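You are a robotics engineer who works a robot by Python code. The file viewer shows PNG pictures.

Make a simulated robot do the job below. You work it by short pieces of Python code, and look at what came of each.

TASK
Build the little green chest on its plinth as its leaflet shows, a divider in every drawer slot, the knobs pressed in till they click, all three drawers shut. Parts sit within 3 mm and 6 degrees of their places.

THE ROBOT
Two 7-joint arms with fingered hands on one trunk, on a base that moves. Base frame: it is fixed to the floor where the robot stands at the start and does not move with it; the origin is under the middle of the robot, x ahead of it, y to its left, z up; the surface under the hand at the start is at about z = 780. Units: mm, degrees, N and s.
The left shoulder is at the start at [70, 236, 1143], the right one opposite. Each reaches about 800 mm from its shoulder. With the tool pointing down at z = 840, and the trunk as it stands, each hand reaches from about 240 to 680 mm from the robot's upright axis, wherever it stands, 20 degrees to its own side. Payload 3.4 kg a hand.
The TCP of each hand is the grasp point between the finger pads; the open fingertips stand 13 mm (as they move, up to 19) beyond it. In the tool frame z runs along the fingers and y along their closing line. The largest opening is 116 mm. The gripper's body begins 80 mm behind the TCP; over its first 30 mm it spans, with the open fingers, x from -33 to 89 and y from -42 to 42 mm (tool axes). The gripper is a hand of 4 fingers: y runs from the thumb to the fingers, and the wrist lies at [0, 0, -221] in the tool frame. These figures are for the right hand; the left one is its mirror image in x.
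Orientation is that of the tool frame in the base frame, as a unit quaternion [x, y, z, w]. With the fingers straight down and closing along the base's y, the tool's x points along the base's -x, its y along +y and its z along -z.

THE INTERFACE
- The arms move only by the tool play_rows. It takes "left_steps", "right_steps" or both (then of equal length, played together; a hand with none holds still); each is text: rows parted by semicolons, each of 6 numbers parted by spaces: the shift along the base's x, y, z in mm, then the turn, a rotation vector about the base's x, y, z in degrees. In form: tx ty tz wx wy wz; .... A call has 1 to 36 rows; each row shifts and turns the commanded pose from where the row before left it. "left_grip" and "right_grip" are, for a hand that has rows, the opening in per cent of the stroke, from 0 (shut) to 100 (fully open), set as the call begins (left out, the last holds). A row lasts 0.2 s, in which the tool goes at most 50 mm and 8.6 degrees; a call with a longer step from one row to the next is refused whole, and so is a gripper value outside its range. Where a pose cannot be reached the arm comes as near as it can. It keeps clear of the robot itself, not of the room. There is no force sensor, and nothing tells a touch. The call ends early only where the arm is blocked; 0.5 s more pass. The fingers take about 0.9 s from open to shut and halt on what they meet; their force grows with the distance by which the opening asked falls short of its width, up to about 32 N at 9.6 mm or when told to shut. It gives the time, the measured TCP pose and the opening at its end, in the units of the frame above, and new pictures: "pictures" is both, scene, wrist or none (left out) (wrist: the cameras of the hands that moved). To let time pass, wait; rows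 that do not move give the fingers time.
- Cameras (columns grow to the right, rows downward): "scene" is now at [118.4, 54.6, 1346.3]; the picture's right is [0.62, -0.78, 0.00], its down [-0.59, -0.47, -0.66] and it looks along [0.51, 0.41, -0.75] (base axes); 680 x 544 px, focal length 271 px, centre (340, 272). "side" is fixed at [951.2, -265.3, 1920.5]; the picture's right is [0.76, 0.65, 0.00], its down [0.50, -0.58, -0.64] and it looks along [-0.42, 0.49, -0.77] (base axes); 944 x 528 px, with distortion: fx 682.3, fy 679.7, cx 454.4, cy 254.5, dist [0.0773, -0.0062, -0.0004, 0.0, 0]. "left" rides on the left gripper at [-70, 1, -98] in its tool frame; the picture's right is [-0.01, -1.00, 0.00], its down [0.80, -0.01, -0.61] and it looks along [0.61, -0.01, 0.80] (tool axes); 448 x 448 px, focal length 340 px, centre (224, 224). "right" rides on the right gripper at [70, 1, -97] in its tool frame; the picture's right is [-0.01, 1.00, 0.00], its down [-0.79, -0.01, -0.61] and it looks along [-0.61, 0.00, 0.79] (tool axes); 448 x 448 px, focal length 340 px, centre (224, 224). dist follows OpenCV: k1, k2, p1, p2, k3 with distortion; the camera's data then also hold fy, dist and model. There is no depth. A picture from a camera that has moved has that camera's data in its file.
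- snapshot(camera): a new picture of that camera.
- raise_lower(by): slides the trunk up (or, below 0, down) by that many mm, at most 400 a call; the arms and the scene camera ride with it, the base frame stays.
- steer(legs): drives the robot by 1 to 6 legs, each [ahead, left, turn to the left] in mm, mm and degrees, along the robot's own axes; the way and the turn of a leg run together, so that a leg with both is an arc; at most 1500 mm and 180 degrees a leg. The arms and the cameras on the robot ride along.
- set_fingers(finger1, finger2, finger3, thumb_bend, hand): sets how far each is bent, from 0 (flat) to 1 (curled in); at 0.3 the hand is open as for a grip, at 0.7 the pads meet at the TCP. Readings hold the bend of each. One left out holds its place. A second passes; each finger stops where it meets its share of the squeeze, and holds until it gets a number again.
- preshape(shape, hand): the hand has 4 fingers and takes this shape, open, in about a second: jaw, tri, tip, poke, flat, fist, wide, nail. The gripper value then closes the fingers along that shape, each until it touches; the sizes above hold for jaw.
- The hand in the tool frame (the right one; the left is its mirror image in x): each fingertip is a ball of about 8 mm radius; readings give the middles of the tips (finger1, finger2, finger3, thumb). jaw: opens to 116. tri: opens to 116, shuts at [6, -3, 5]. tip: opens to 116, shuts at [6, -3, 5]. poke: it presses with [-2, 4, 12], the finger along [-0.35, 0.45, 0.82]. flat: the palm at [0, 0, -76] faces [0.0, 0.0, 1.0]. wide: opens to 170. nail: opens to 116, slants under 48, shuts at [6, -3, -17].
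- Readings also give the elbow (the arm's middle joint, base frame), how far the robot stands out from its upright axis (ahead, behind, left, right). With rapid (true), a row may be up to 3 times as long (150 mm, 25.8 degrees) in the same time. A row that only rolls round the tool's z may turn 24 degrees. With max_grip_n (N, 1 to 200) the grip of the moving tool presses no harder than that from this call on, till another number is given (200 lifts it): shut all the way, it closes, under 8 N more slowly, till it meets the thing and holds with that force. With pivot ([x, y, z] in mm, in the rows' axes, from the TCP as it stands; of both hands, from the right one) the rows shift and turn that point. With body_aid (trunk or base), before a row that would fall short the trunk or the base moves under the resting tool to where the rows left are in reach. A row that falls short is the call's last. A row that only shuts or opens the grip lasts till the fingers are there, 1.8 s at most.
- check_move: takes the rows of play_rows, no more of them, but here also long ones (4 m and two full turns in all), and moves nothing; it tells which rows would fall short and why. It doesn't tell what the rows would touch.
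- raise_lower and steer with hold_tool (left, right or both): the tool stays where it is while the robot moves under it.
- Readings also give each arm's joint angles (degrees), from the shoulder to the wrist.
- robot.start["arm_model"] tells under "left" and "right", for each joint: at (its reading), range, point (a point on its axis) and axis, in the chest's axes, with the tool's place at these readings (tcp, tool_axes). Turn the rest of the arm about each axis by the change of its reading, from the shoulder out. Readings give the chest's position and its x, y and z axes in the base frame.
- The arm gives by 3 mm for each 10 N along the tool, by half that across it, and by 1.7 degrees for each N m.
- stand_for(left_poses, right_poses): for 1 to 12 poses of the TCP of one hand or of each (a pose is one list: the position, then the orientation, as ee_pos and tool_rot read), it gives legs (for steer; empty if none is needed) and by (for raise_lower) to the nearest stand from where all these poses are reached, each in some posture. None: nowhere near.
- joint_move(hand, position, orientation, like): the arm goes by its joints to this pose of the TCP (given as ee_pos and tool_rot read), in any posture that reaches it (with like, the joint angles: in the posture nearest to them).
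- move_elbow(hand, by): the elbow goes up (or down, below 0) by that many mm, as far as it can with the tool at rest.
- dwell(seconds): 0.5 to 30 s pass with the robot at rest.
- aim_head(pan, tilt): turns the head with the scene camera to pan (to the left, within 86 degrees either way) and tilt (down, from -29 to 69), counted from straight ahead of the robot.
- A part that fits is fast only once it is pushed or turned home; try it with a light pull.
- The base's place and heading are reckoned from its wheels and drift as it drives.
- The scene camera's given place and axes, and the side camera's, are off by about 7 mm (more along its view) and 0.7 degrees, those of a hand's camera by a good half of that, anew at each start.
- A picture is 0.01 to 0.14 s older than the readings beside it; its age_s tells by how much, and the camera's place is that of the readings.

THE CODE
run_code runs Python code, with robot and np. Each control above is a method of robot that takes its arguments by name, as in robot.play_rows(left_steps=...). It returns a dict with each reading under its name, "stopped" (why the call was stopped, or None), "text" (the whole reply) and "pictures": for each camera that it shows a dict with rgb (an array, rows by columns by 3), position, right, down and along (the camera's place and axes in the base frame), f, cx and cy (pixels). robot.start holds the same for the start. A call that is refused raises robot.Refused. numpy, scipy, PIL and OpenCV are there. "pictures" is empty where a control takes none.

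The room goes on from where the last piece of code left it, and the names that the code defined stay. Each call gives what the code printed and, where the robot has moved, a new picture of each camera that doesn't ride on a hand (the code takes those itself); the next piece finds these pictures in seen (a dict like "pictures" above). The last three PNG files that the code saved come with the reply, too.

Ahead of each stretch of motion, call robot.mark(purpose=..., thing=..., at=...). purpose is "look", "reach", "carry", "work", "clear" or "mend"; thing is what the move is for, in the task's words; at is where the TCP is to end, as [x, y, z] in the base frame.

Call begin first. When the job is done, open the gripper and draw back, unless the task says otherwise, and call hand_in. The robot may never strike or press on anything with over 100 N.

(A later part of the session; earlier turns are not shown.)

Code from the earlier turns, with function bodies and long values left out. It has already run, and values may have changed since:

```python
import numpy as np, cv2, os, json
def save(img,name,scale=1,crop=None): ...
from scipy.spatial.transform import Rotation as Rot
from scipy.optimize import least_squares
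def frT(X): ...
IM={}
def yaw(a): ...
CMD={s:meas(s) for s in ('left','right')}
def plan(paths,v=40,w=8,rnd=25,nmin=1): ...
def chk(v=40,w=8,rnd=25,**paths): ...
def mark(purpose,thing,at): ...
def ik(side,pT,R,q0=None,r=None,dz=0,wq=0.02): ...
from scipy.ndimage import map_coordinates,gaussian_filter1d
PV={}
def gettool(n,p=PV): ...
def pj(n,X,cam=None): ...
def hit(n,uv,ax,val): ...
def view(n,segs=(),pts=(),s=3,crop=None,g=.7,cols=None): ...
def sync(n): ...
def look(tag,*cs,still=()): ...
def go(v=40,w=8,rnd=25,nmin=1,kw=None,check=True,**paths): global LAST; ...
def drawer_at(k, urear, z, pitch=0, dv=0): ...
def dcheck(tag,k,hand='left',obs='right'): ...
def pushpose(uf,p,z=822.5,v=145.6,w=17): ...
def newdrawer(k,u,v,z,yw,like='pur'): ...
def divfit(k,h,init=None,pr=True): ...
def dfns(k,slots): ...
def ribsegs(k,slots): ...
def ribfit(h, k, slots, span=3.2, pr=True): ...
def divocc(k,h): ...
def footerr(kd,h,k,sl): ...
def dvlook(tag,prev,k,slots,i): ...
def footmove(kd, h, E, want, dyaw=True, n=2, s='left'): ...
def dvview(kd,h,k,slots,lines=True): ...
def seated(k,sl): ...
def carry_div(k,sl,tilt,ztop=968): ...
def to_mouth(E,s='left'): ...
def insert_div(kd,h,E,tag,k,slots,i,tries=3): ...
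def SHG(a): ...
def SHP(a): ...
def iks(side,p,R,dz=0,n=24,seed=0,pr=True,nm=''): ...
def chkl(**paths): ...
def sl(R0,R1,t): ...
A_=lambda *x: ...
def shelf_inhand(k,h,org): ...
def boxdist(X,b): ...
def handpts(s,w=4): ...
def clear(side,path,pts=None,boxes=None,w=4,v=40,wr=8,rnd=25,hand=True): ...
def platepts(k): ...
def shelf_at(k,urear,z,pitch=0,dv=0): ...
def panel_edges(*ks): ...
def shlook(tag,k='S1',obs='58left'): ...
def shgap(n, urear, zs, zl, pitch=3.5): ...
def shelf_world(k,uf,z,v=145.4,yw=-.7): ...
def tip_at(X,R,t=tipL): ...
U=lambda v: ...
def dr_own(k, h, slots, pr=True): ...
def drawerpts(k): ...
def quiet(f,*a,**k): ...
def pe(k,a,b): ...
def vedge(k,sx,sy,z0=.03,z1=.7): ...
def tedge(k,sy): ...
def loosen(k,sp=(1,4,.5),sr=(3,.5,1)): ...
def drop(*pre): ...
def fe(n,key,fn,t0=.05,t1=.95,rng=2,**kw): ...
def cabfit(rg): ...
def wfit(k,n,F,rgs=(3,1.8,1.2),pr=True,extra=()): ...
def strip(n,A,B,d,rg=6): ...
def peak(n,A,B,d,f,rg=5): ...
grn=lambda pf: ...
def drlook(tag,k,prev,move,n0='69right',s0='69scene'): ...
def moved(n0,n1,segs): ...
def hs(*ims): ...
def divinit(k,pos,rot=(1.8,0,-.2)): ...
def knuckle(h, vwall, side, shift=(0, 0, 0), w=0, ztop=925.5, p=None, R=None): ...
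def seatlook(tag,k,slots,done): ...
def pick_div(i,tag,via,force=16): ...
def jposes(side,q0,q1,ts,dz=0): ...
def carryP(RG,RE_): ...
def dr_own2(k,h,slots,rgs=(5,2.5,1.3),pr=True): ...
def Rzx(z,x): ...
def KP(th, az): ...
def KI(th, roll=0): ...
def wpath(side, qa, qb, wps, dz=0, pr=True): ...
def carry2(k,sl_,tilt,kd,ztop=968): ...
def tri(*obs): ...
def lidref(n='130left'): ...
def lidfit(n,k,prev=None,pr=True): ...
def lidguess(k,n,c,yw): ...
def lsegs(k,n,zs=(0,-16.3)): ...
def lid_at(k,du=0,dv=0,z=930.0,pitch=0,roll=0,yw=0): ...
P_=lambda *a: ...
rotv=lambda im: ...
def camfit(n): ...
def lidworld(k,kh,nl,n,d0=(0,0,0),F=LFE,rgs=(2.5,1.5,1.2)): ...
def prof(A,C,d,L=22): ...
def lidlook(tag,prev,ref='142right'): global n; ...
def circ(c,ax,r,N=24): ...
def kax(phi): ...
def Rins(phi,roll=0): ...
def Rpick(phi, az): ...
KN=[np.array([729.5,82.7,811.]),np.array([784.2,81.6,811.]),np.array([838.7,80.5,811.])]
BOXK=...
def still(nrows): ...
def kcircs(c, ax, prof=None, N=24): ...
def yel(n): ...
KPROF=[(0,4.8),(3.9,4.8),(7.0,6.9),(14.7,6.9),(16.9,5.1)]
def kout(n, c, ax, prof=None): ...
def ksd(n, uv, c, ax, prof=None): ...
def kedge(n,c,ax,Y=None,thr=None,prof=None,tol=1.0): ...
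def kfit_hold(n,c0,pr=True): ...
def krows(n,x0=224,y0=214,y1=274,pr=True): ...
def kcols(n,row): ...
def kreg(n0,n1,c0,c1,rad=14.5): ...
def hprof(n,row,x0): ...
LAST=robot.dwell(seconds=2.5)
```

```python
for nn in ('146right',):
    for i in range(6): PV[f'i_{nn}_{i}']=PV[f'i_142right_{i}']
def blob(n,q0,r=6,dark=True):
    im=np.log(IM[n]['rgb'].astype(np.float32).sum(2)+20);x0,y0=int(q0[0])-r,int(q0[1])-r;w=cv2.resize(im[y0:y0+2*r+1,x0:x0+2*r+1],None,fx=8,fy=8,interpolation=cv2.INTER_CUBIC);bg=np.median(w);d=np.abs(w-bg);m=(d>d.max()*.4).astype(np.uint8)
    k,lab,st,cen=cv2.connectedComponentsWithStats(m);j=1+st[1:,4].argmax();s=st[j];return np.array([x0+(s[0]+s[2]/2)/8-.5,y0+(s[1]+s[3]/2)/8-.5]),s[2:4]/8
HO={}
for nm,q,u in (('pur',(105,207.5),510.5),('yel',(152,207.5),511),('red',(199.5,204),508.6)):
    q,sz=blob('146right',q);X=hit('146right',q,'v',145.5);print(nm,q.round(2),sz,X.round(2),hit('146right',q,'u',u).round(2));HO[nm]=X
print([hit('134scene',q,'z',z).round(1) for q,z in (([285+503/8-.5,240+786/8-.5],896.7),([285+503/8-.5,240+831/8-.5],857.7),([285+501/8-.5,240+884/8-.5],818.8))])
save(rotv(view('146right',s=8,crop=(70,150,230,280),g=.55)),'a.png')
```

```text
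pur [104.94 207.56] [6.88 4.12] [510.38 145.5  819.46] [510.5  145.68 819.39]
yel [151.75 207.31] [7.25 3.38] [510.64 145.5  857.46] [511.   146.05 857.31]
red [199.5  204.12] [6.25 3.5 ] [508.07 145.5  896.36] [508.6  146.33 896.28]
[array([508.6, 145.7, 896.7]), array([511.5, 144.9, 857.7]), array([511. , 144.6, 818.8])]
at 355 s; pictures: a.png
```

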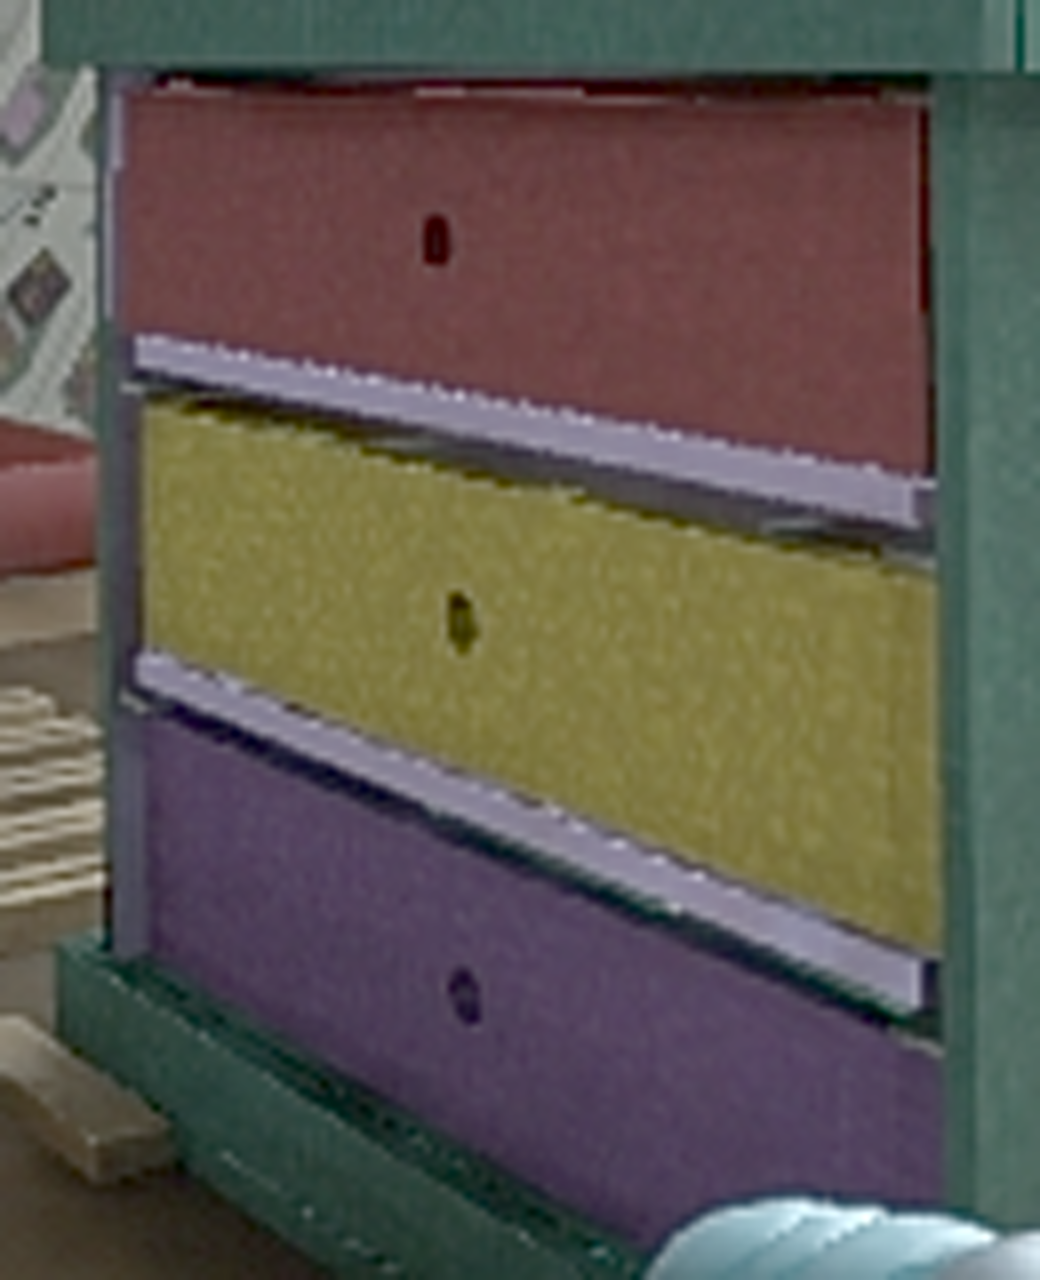

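```python
KPROFP=[(-7.8,1.5),(-6.8,2.35),(-.01,2.35)]+KPROF
def kpose(n,c0,a0):
    p,R=gettool(n);return p+R@c0,R@a0
def kfit_hand(n,c0,a0,pr=True):
    p,R=gettool(n);c0=np.array(c0,float);P=None
    for tol in (1.5,.7):
        c,ax=kpose(n,c0,a0);P=kedge(n,c,ax,prof=KPROFP,tol=tol);q=pj(n,c);P=P[(P[:,1]<q[1]-2)|(P[:,1]>q[1]+30)]
        s=least_squares(lambda x:ksd(n,P,p+R@[x[0],x[1],c0[2]],R@a0,KPROFP)+.1,c0[:2],loss='soft_l1',f_scale=.15);c0[:2]=s.x
    if pr: print(n,'shoulder in tool',c0.round(2),len(P),np.std(s.fun).round(2))
    return c0
A0=np.array([-.083,0.0,1]);A0/=np.linalg.norm(A0)
C0=kfit_hand('151right',[-20.85,.4,15.0],A0)
save(view('151right',kcircs(*kpose('151right',C0,A0),prof=KPROFP),s=14,crop=(202,214,246,276)),'a.png')
def ktool(hole,gap,C0,A0,roll=0):
    # tool pose with the pin's tip 'gap' mm before the hole
    phi=np.degrees(np.arctan2(-A0[0],A0[2]));R=Rins(phi,roll);R=Rot.align_vectors([yaw(PV['flo.y']).apply([1,0,0])],[R.apply(A0)])[0]*R
    return np.asarray(hole,float)-R.apply(C0+A0*(7.8+gap)),R
HOL={'pur':P_(510.2,145.2,819.3),'yel':P_(510.6,145.4,857.5),'red':P_(508.2,145.7,896.4)}
T,RI=ktool(HOL['pur'],9,C0,A0);print(T,RI.apply(A0))
sync('151right');qa=np.array(LAST['right_joint angles'],float);qb,e,el=ik('right',T,RI,q0=[-21,17,-71,101,69,83,13]);print(qa.round(),qb.round(),e)
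W=wpath('right',qa,qb,[(.12,[732,40,872]),(.28,[670,-30,868]),(.44,[575,-40,858]),(.6,[485,-5,850]),(.76,[440,70,846]),(.9,[445,128,842])])
pathR=W+[(T+[-12,0,0],RI),(T,RI)]
BOXK.update(lhand=(508,626,105,200,940,1250),stopR=(485,498,50,102,780,795),stopL=(485,498,188,240,780,795))
clear('right',pathR,pts=np.array([C0+A0*7.8]),w=8,boxes=BOXK);r=chk(right=pathR)
```

```text
151right shoulder in tool [-20.63   0.3   15.  ] 87 0.16
[476.75 145.93 838.62] [ 1.   -0.01 -0.  ]
[ 57.  29. -64.  88.  64. -93.  58.] [-22.  18. -72. 101.  68.  84.  12.] 0.000244342139331741
0.12 [ 51.  54. -60. 111.  65. -71.  53.] [733.  40. 871.] [ 0.27  0.29 -0.92] [-0.12  0.96  0.27]
0.28 [ 39.  84. -61. 130.  65. -43.  45.] [671. -29. 867.] [ 0.39  0.4  -0.83] [-0.27  0.91  0.31]
0.44 [-60.   7.   8. 139.  66. -15.  38.] [586. -38. 847.] [ 0.89  0.32 -0.32] [0.34 0.01 0.94]
0.6 [  9. 100. -75. 139.  66.  13.  31.] [499.   2. 824.] [ 0.36  0.75 -0.56] [-0.29  0.66  0.7 ]
0.76 [-15.  80. -74. 135.  67.  42.  23.] [441.  72. 844.] [ 0.56  0.8  -0.2 ] [-0.12  0.32  0.94]
0.9 [-30.  37. -70. 118.  67.  67.  17.] [445. 129. 842.] [ 0.94  0.33 -0.03] [ 0.03 -0.01  1.  ]
39 rows {'cab': [(1, 39.0), (11, 39.0)], 'mat': [(26, 0.0), (19, 39.0)], 'hold': [(0, 0.0), (7, 0.0)], 'racks': [(43, 5.9), (47, 5.2)], 'stopR': [(29, 28.2), (29, 39.0)], 'stopL': [(49, 39.0), (27, 39.0)]}
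Traceback (most recent call last):
  File "code266", line 24, in <module>
    clear('right',pathR,pts=np.array([C0+A0*7.8]),w=8,boxes=BOXK);r=chk(right=pathR)
                                                                    ~~~^^^^^^^^^^^^^
  File "code11", line 50, in chk
    out,n,_=plan(paths,v,w,rnd);r=robot.check_move(**out);print(n,'rows:',r['text']);return r
                                  ~~~~~~~~~~~~~~~~^^^^^^^
Refused: the rows must be a list of 1 to 36 entries
at 355 s; pictures: a.png
```

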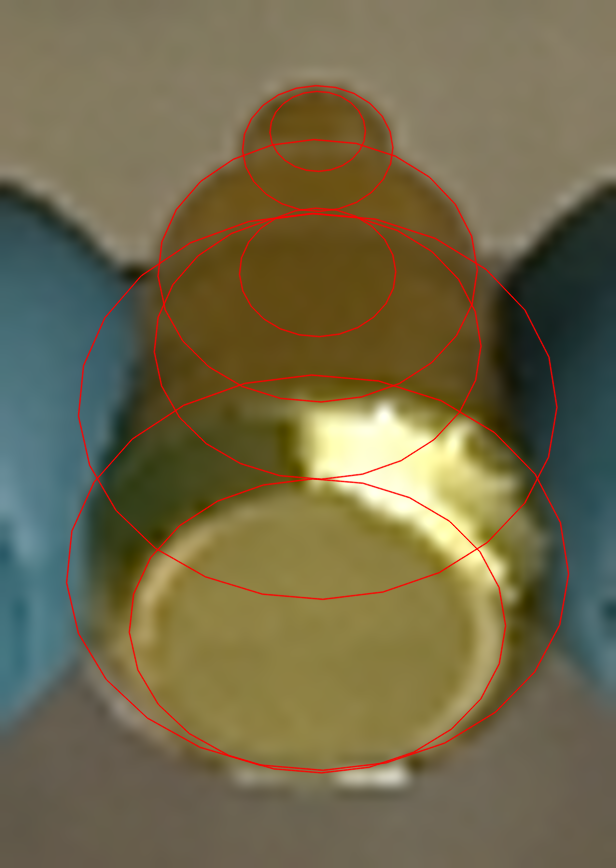

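```python
C0=np.array([-20.8,.35,15.0]);T,RI=ktool(HOL['pur'],9,C0,A0)
def kroute(K,T,RI,z=None):
    z=T[2]
    return [(P_(K[0]+2,45,872),Rzx([.2,.3,-.93],[-.1,.95,.3])),(P_(670,-20,868),Rzx([.33,.58,-.75],[-.2,.8,.55])),(P_(570,-25,860+.3*(z-838)),Rzx([.38,.78,-.5],[-.25,.55,.8])),
            (P_(478,15,852+.6*(z-838)),Rzx([.58,.77,-.26],[-.1,.35,.93])),(P_(447,100,z+5),Rzx([.9,.43,-.03],[0,.05,1])),(T+[-14,-3,0],RI),(T,RI)]
pathR=[(CMD['right'][0]+[0,-3,14],CMD['right'][1])]+kroute(KN[0],T,RI)
q=qa
for p,R in pathR:
    q,e,el=ik('right',p,R,q0=q,wq=.02);print(q.round(),round(e,1),el.round())
clear('right',pathR,pts=np.array([C0+A0*7.8]),w=8,boxes=BOXK);r=chk(right=pathR)
```

```text
[ 58.  29. -63.  88.  65. -94.  58.] 0.0 [ 544. -160. 1042.]
[ 49.  51. -55. 107.  67. -77.  50.] 0.0 [ 489. -251. 1048.]
[ 37.  86. -61. 124.  89. -33.  31.] 0.0 [ 382. -339. 1134.]
[  92.  108. -136.  132.  141.  -20.  -35.] 0.1 [ 279. -347. 1138.]
[  82.  121. -144.  141.  161.  -22.  -57.] 45.5 [ 214. -332. 1155.]
[  83.  114. -144.  141.  161.  -20.  -35.] 168.3 [ 243. -341. 1150.]
[   8.   19. -105.  101.   91.  112.    8.] 0.0 [ 346. -131.  895.]
[   9.   19. -104.  101.   92.  111.    8.] 0.0 [ 352. -130.  896.]
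21 rows {'cab': [(1, 21.0), (11, 21.0)], 'mat': [(26, 0.0), (19, 21.0)], 'hold': [(0, 0.0), (7, 0.0)], 'racks': [(40, 6.0), (46, 5.6)], 'stopR': [(30, 14.2), (29, 18.1)], 'stopL': [(49, 21.0), (27, 21.0)]}
21 rows: right hand would fall short: row 13, 14, 15, 16, 17, 18, 19, 20 (row 13: the arm would meet the robot's body; short by 11.0 mm and 4.0 degrees; another posture of the arm reaches the last pose; with body_aid the robot looks for a place from which the rows are in reach)
right fingertips at the last pose, as now bent (base frame): [[381.0, 320.0, 858.0], [388.0, 315.0, 820.0], [379.0, 337.0, 820.0], [377.0, 329.0, 858.0]]
at 355 s; pictures: scene, side
```

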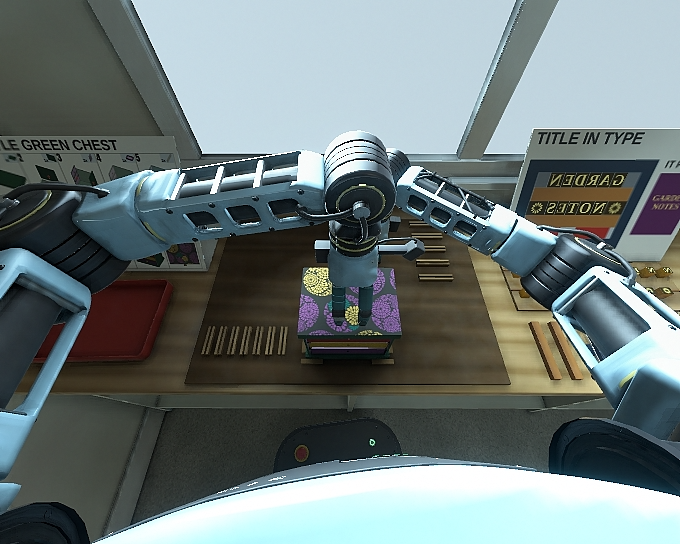

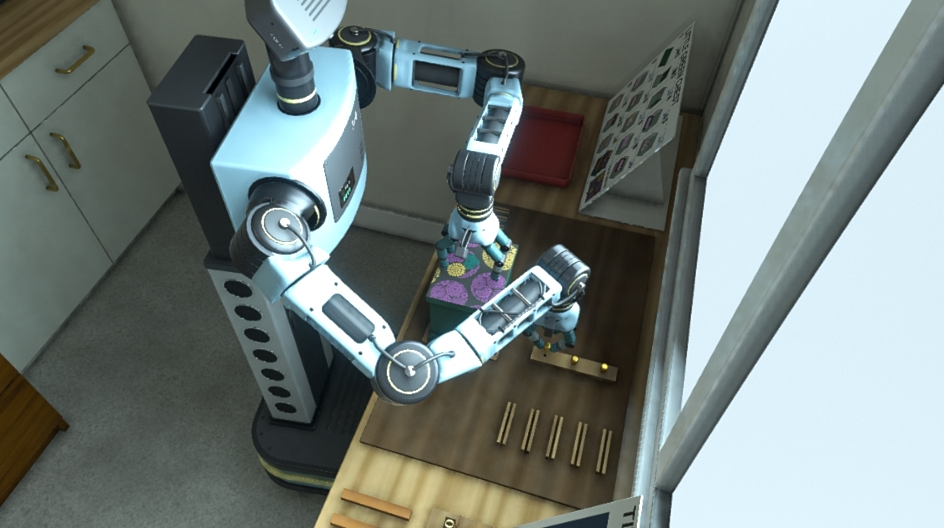

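```python
def routes(K,T,RI):
    z=T[2];end=[(T+[-14,-3,0],RI),(T,RI)];out={}
    out['back']=[(P_(K[0]+2,45,876),Rzx([.32,.5,-.81],[-.14,.87,.48])),(P_(675,-25,880),Rzx([.52,.57,-.64],[-.4,.82,.41])),(P_(585,-42,876),Rzx([.5,.68,-.53],[-.55,.65,.45])),(P_(490,-5,862+.5*(z-838)),Rzx([.5,.83,-.25],[-.45,.45,.78])),(P_(447,95,z+8),Rzx([.87,.49,-.03],[-.1,.2,1]))]+end
    for nm,e in (('A',0),('B',.15),('C',.3)):
        out[nm]=[(P_(K[0]+2,45,868),Rzx([.25+e/2,.3,-.9],[-.1,.95,.3])),(P_(680,-25,858),Rzx([.5+e,.52,-.68],[-.15,.8,.55])),(P_(590,-30,846+.3*(z-838)),Rzx([.58+e,.7,-.38],[-.1,.5,.85])),(P_(485,15,845+.6*(z-838)),Rzx([.68+e,.72,-.12],[-.05,.2,.97])),(P_(447,100,z+5),Rzx([.92,.38,0],[0,.05,1]))]+end
    for nm,e in (('D',0),('E',.2)):
        out[nm]=[(P_(K[0]+2,45,868),Rzx([.15,.42,-.9],[-.1,.9,.42])),(P_(680,-25,862),Rzx([.3+e,.8,-.5],[-.2,.55,.8])),(P_(585,-25,858+.3*(z-838)),Rzx([.35+e,.92,-.12],[-.1,.15,.98])),(P_(485,15,850+.6*(z-838)),Rzx([.6+e,.8,0],[0,0,1])),(P_(447,100,z+5),Rzx([.92,.38,0],[0,0,1]))]+end
    return {k:[(CMD['right'][0]+[0,-3,14],CMD['right'][1])]+v for k,v in out.items()}
RS=routes(KN[0],T,RI)
def tryroute(pth):
    out,nr,_=plan({'right':pth});t=robot.check_move(**out)['text'].split('\n')[0]
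    if t.startswith('every'):
        ex=' '.join('%.3f'%x for x in np.r_[0,0,0,frT(pth[-1][1].apply([0,0,-45.]))]);t2=robot.check_move(right_steps=out['right_steps']+'; '+ex)['text'].split('\n')[0]
        ex=' '.join('%.3f'%x for x in np.r_[0,0,0,frT(pth[-1][1].apply([0,0,45.]))]);t3=robot.check_move(right_steps=out['right_steps']+'; '+ex)['text'].split('\n')[0];t+=' | -45: '+t2[:90]+' | +45: '+t3[:90]
    return nr,t[:330]
for k,pth in RS.items(): print(k,*tryroute(pth))
```

```text
back 25 every row is in reach | -45: every row is in reach | +45: every row is in reach
A 21 every row is in reach | -45: every row is in reach | +45: every row is in reach
B 21 right hand would fall short: row 15, 16, 17, 18, 19, 20 (row 15: the arm would meet the robot's body; short by 34.0 mm and 8.0 degrees; another posture of the arm reaches the last pose; with body_aid the robot looks for a place from which the rows are in reach)
C 21 right hand would fall short: row 15, 16, 17, 18, 19, 20 (row 15: the arm would meet the robot's body; short by 39.0 mm and 7.0 degrees; another posture of the arm reaches the last pose; with body_aid the robot looks for a place from which the rows are in reach)
D 23 right hand would fall short: row 17, 18, 19, 20, 21, 22 (row 17: joint 1 at its end (1 is at the shoulder); short by 25.0 mm and 8.0 degrees; another posture of the arm reaches the last pose; with body_aid the robot looks for a place from which the rows are in reach)
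E 22 right hand would fall short: row 16, 17, 18, 19, 20, 21 (row 16: the arm would meet the robot's body; short by 17.0 mm and 4.0 degrees; another posture of the arm reaches the last pose; with body_aid the robot looks for a place from which the rows are in reach)
at 355 s; pictures: scene, side
```

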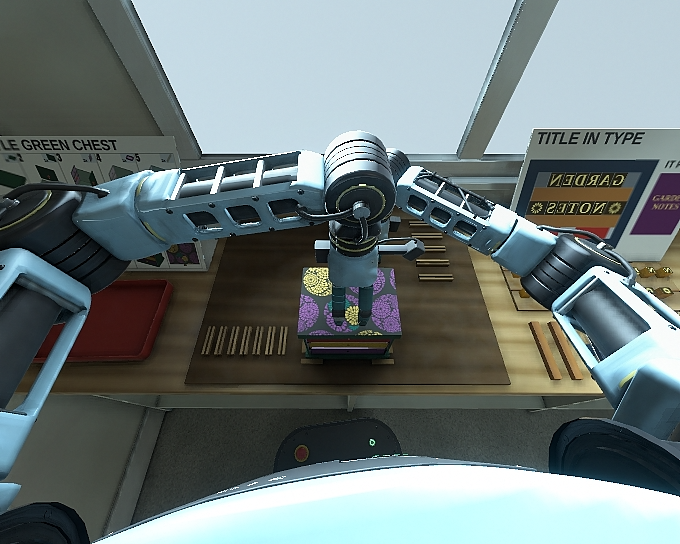

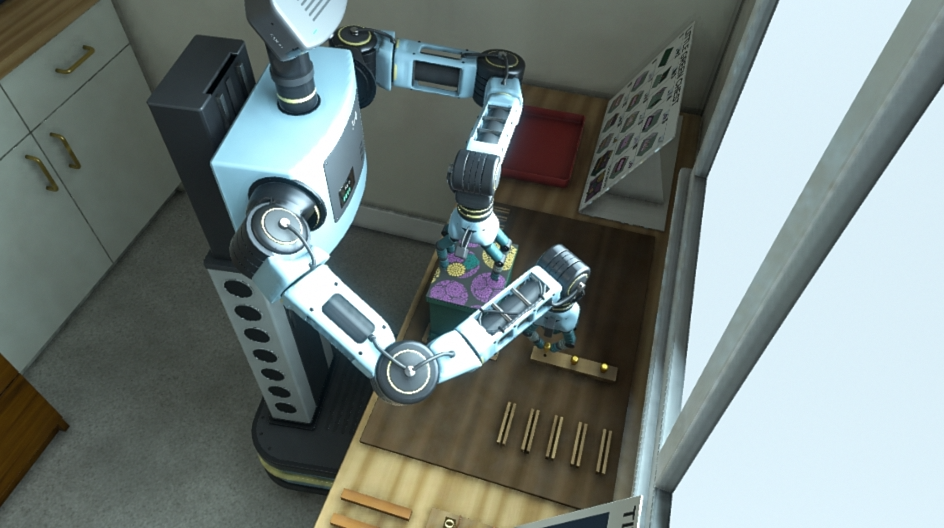

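```python
print(LAST['time'])
look('152','right','left');krows('152right',224.2)
for k in ('back','A'): clear('right',RS[k],pts=np.array([C0+A0*7.8]),w=8,boxes=BOXK)
lidguess('LDg','152left',[568.0,144.2,929.7],179.4);lidfit('152left','LD152','LDg');print(gettool('152left')[0],CMD['left'][0])
save(hs(view('152right',s=2),view('152left',lsegs('LD152','152left'),s=2)),'a.png')
```

```text
354.9
152right Y [(219.9, 2.2), (223.3, -0.8), (224.8, 0.7), (242.4, -1.7), (248.0, 0.9), (249.6, -0.6), (268.6, -1.2)]
   L [(218.0, 0.6), (219.7, -4.5), (223.3, 1.1), (224.8, -0.9), (230.2, -0.7), (242.4, 5.9), (244.8, -0.5), (248.0, -3.2), (249.7, 0.6), (267.1, -0.6), (269.8, -1.3)]
25 rows {'cab': [(1, 25.0), (11, 25.0)], 'mat': [(26, 0.0), (19, 25.0)], 'hold': [(0, 0.0), (7, 0.0)], 'stopR': [(32, 20.1), (29, 25.0)], 'stopL': [(49, 25.0), (27, 25.0)]}
21 rows {'cab': [(1, 21.0), (11, 21.0)], 'mat': [(26, 0.0), (19, 21.0)], 'hold': [(0, 0.0), (7, 0.0)], 'racks': [(30, 7.2), (34, 6.5)], 'stopR': [(27, 14.2), (25, 14.2)], 'stopL': [(49, 21.0), (27, 21.0)]}
152left in hand [ 1.02  2.07 27.78] tilt [-0.   -0.01 -1.  ] world [568.5 144.2 929.6] [ -0.13  -0.09 179.44] res 0.02 397
[566.61 143.26 957.41] [566.  144.8 958. ]
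at 355 s; pictures: a.png
```

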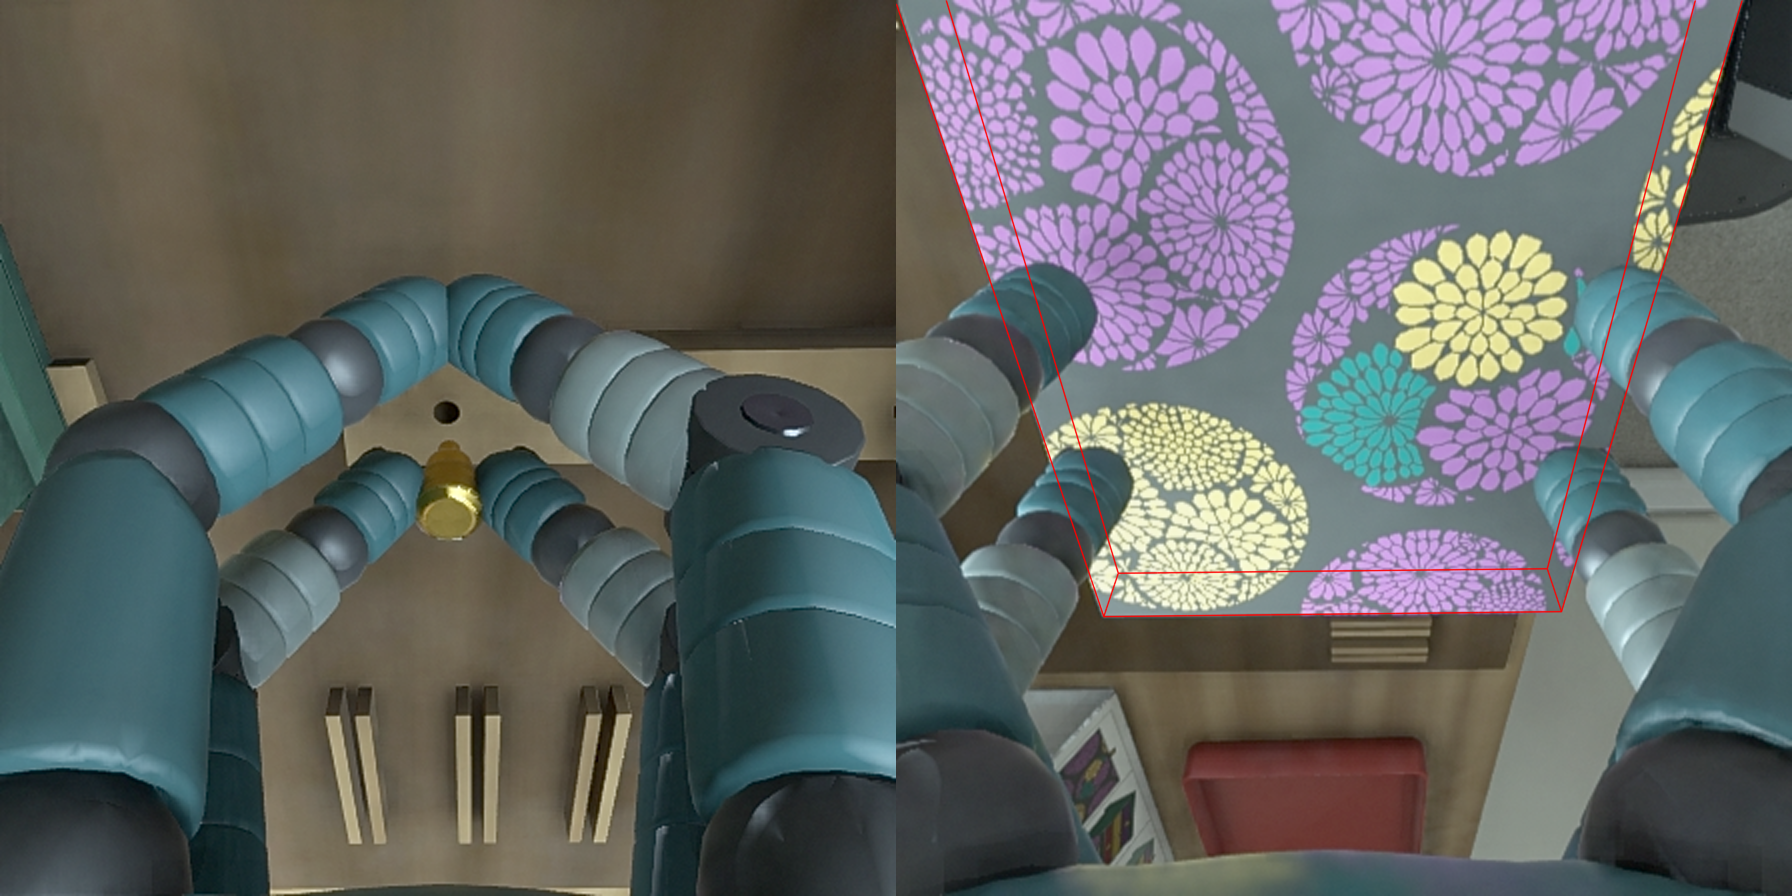

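```python
mark('carry','knob',T+[17,0,0])
pl,Rl=CMD['left']
go(right=RS['back'],left=[(pl+[1,0,-19.5],Rl)])
print(LAST['left_fingertips'],LAST['right_fingertips'])
look('153','right','left');krows('153right',224.2,y0=190)
lidguess('LDg','153left',[568.5,144.2,929.6],179.4);lidfit('153left','LD153','LDg')
save(view('153right',sum([circ(X,[1,0,0],2.7) for X in HOL.values()],[])+lsegs('LW145',None),s=3),'a.png')
save(hs(view('153right',s=10,crop=(180,180,270,280),g=.6),view('153right',sum([circ(X,[1,0,0],2.7) for X in HOL.values()],[])+kcircs(*kpose('153right',C0,A0),prof=KPROFP),s=10,crop=(180,180,270,280),g=.6)),'b.png')
```

```text
right [474.2 147.2 839.1] err [-2.6  1.2  0.3] rot [ 0.1  0.1 -0.1] w 1.5 q [ -6  20 -90 101  81  99   9] 
left [566.7 143.4 943.1] err [-0.3 -1.4  4.6] rot [-0.1 -0.1 -0.2] w 79.6 q [ 83   9 -84 104 -96  97 -93] 
[[-19.1, 47.2, 5.4], [19.5, 48.2, 4.5], [18.9, -49.4, 4.0], [-19.3, -47.9, 4.2]] [[18.7, 5.7, 3.6], [-19.0, 4.5, 2.7], [-19.4, -5.2, 2.5], [18.7, -5.4, 2.6]]
153right Y [(209.1, -0.5), (265.4, 0.5), (269.3, 0.8)]
   L [(194.8, -0.5), (197.5, 0.4), (201.8, -0.8), (204.5, 1.8), (209.5, -6.6), (213.6, 5.8), (216.1, -0.9), (218.4, 0.6), (227.5, -1.9), (232.2, 2.5), (233.9, -1.0), (237.8, 0.4), (247.5, -0.4), (253.5, -0.5), (257.2, 0.5), (259.4, -0.7), (261.5, 2.6), (265.0, -7.4), (267.1, 1.3), (269.2, -0.8), (270.5, 4.8), (271.9, -0.9)]
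153left in hand [-0.25  1.74 13.53] tilt [-0.  0. -1.] world [568.4 143.9 929.9] [  0.09  -0.09 179.51] res 0.03 397
at 361 s; pictures: scene, side, a.png, b.png
```

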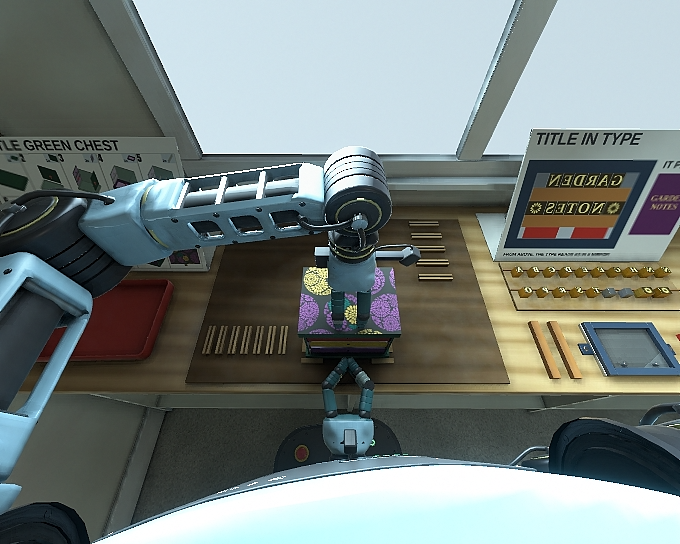

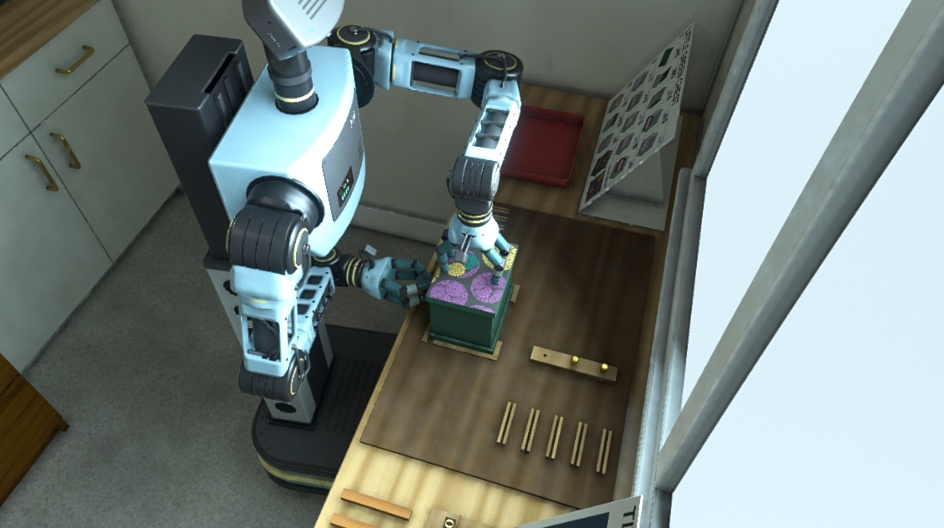

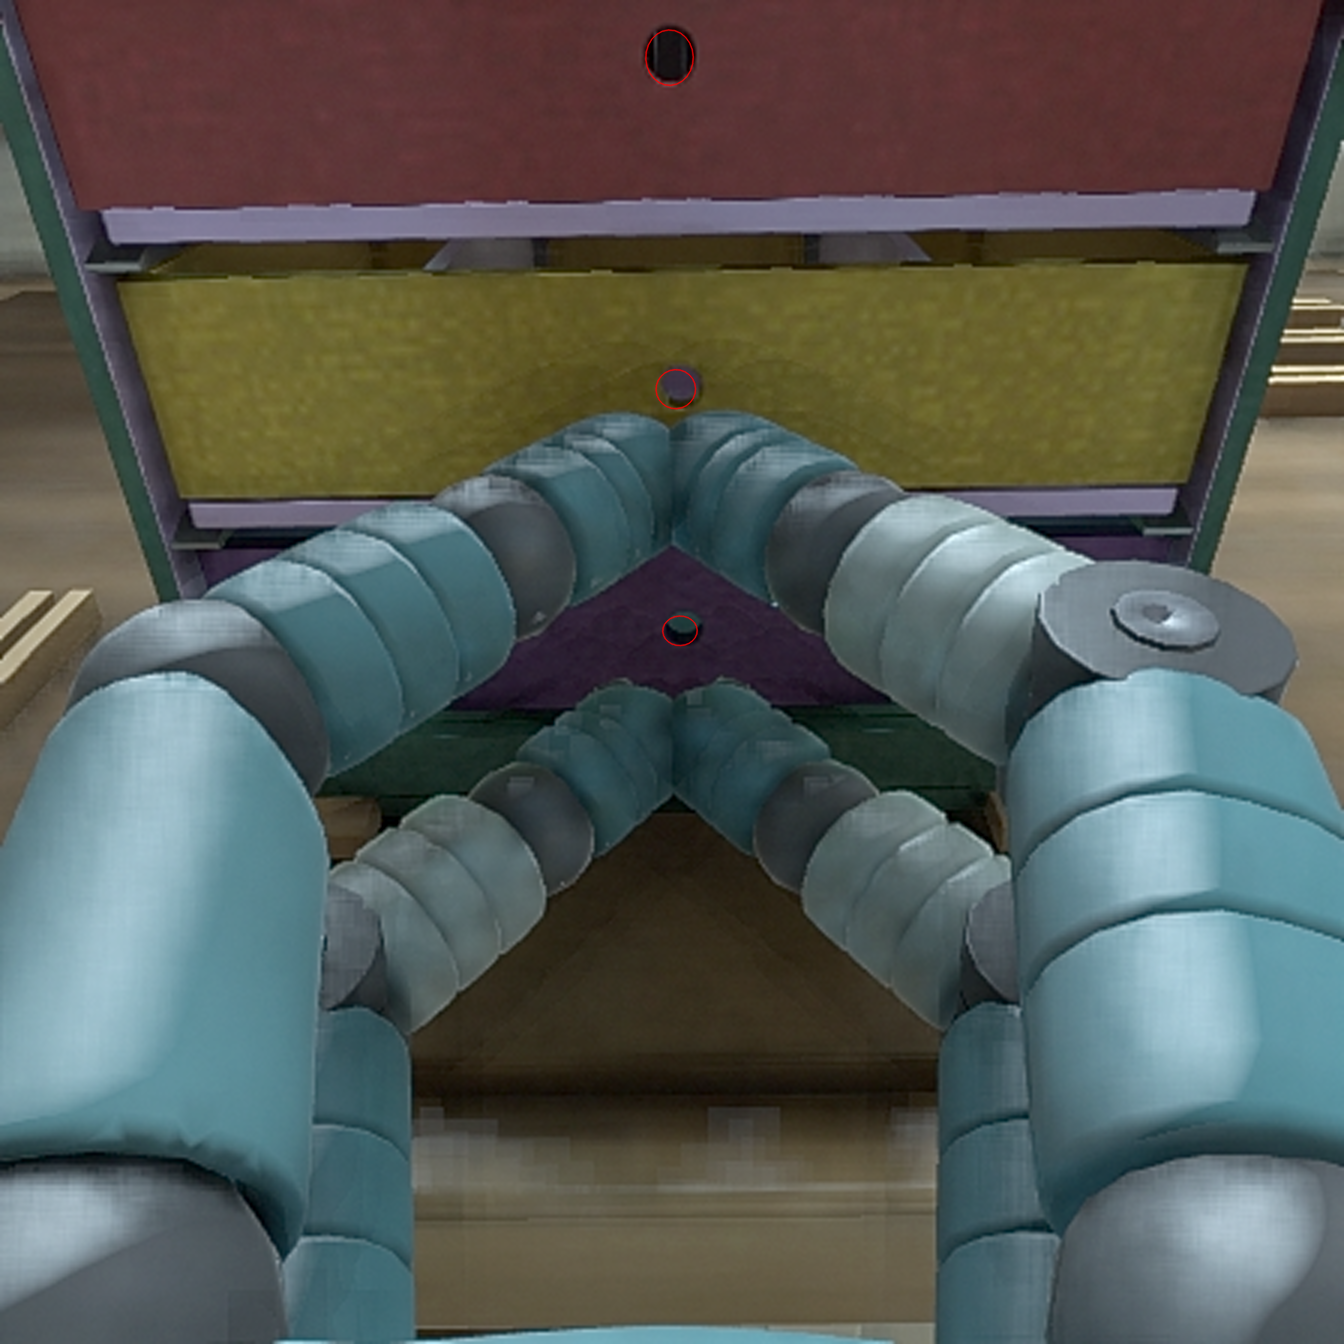

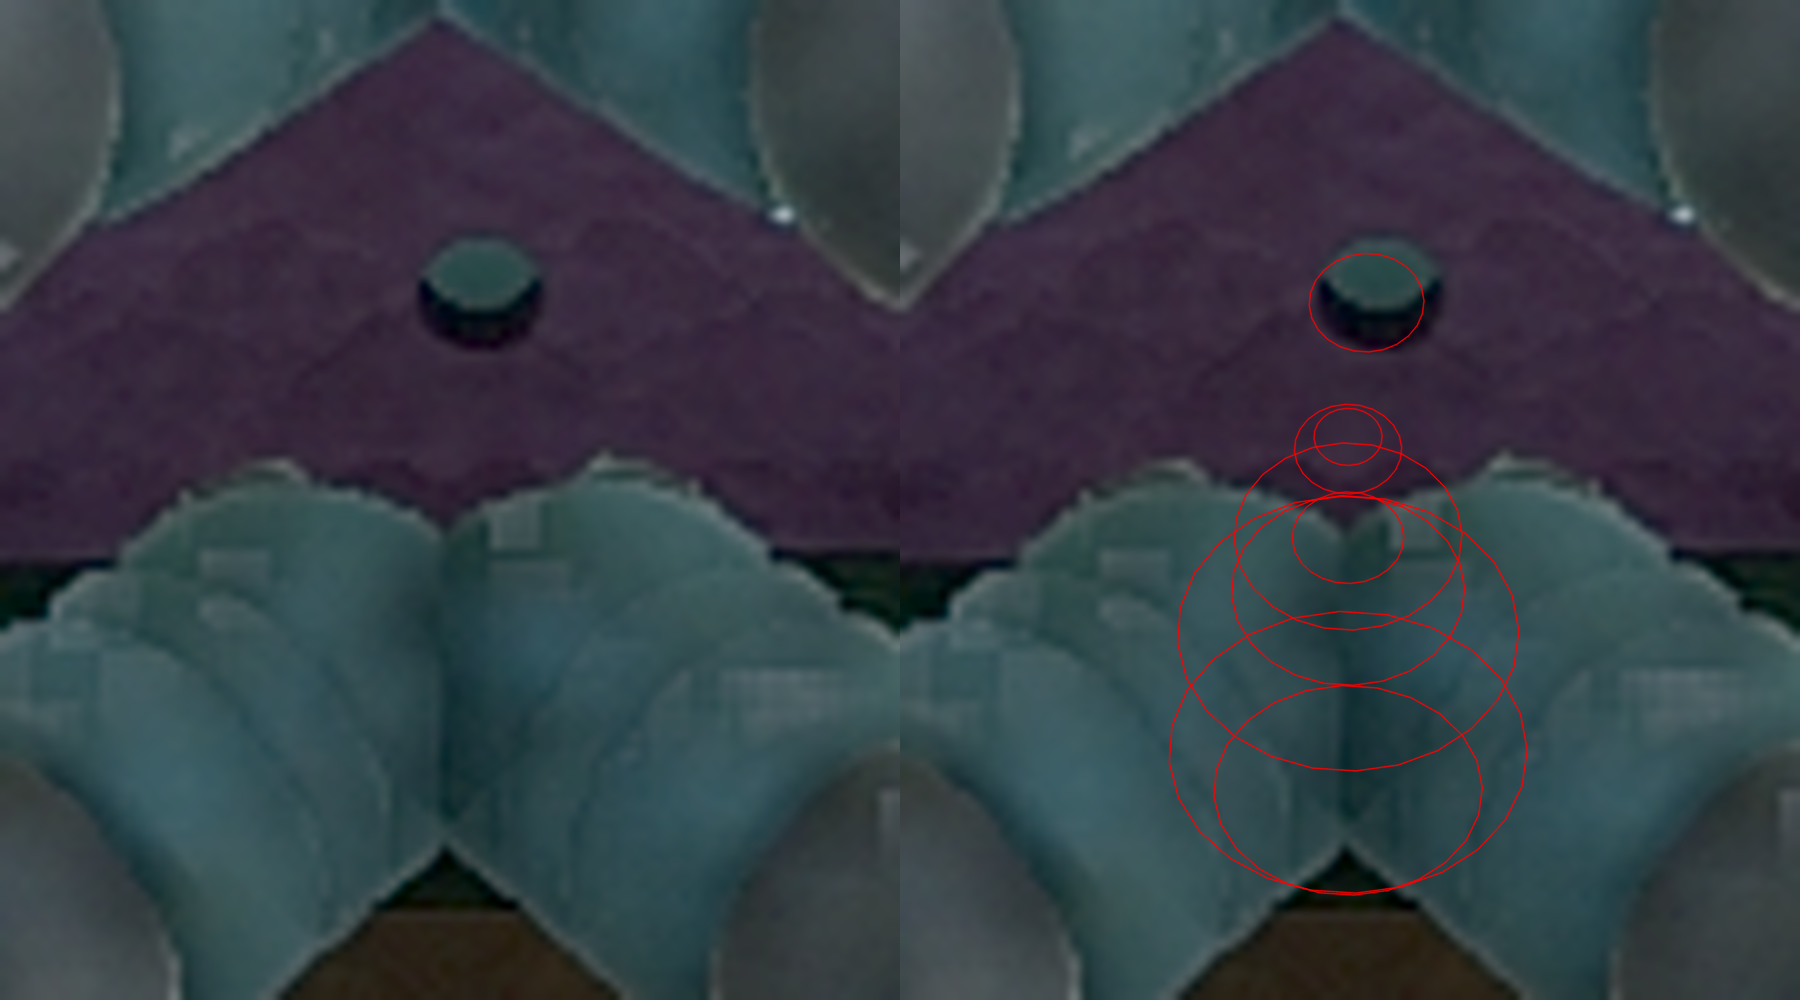

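```python
look('153','scene','side')
save(view('153scene',s=2.7,g=.6),'a.png');save(view('153side',s=2,g=.6),'b.png')
A=IM['146side']['rgb'].astype(float);Bm=IM['153side']['rgb'].astype(float);Bm*=A.mean((0,1))/Bm.mean((0,1))
D=np.clip(np.abs(cv2.GaussianBlur(A-Bm,(0,0),.8)).sum(2)*3,0,255).astype(np.uint8);save(D,'c.png',2)
```

```text
at 361 s; pictures: a.png, b.png, c.png
```

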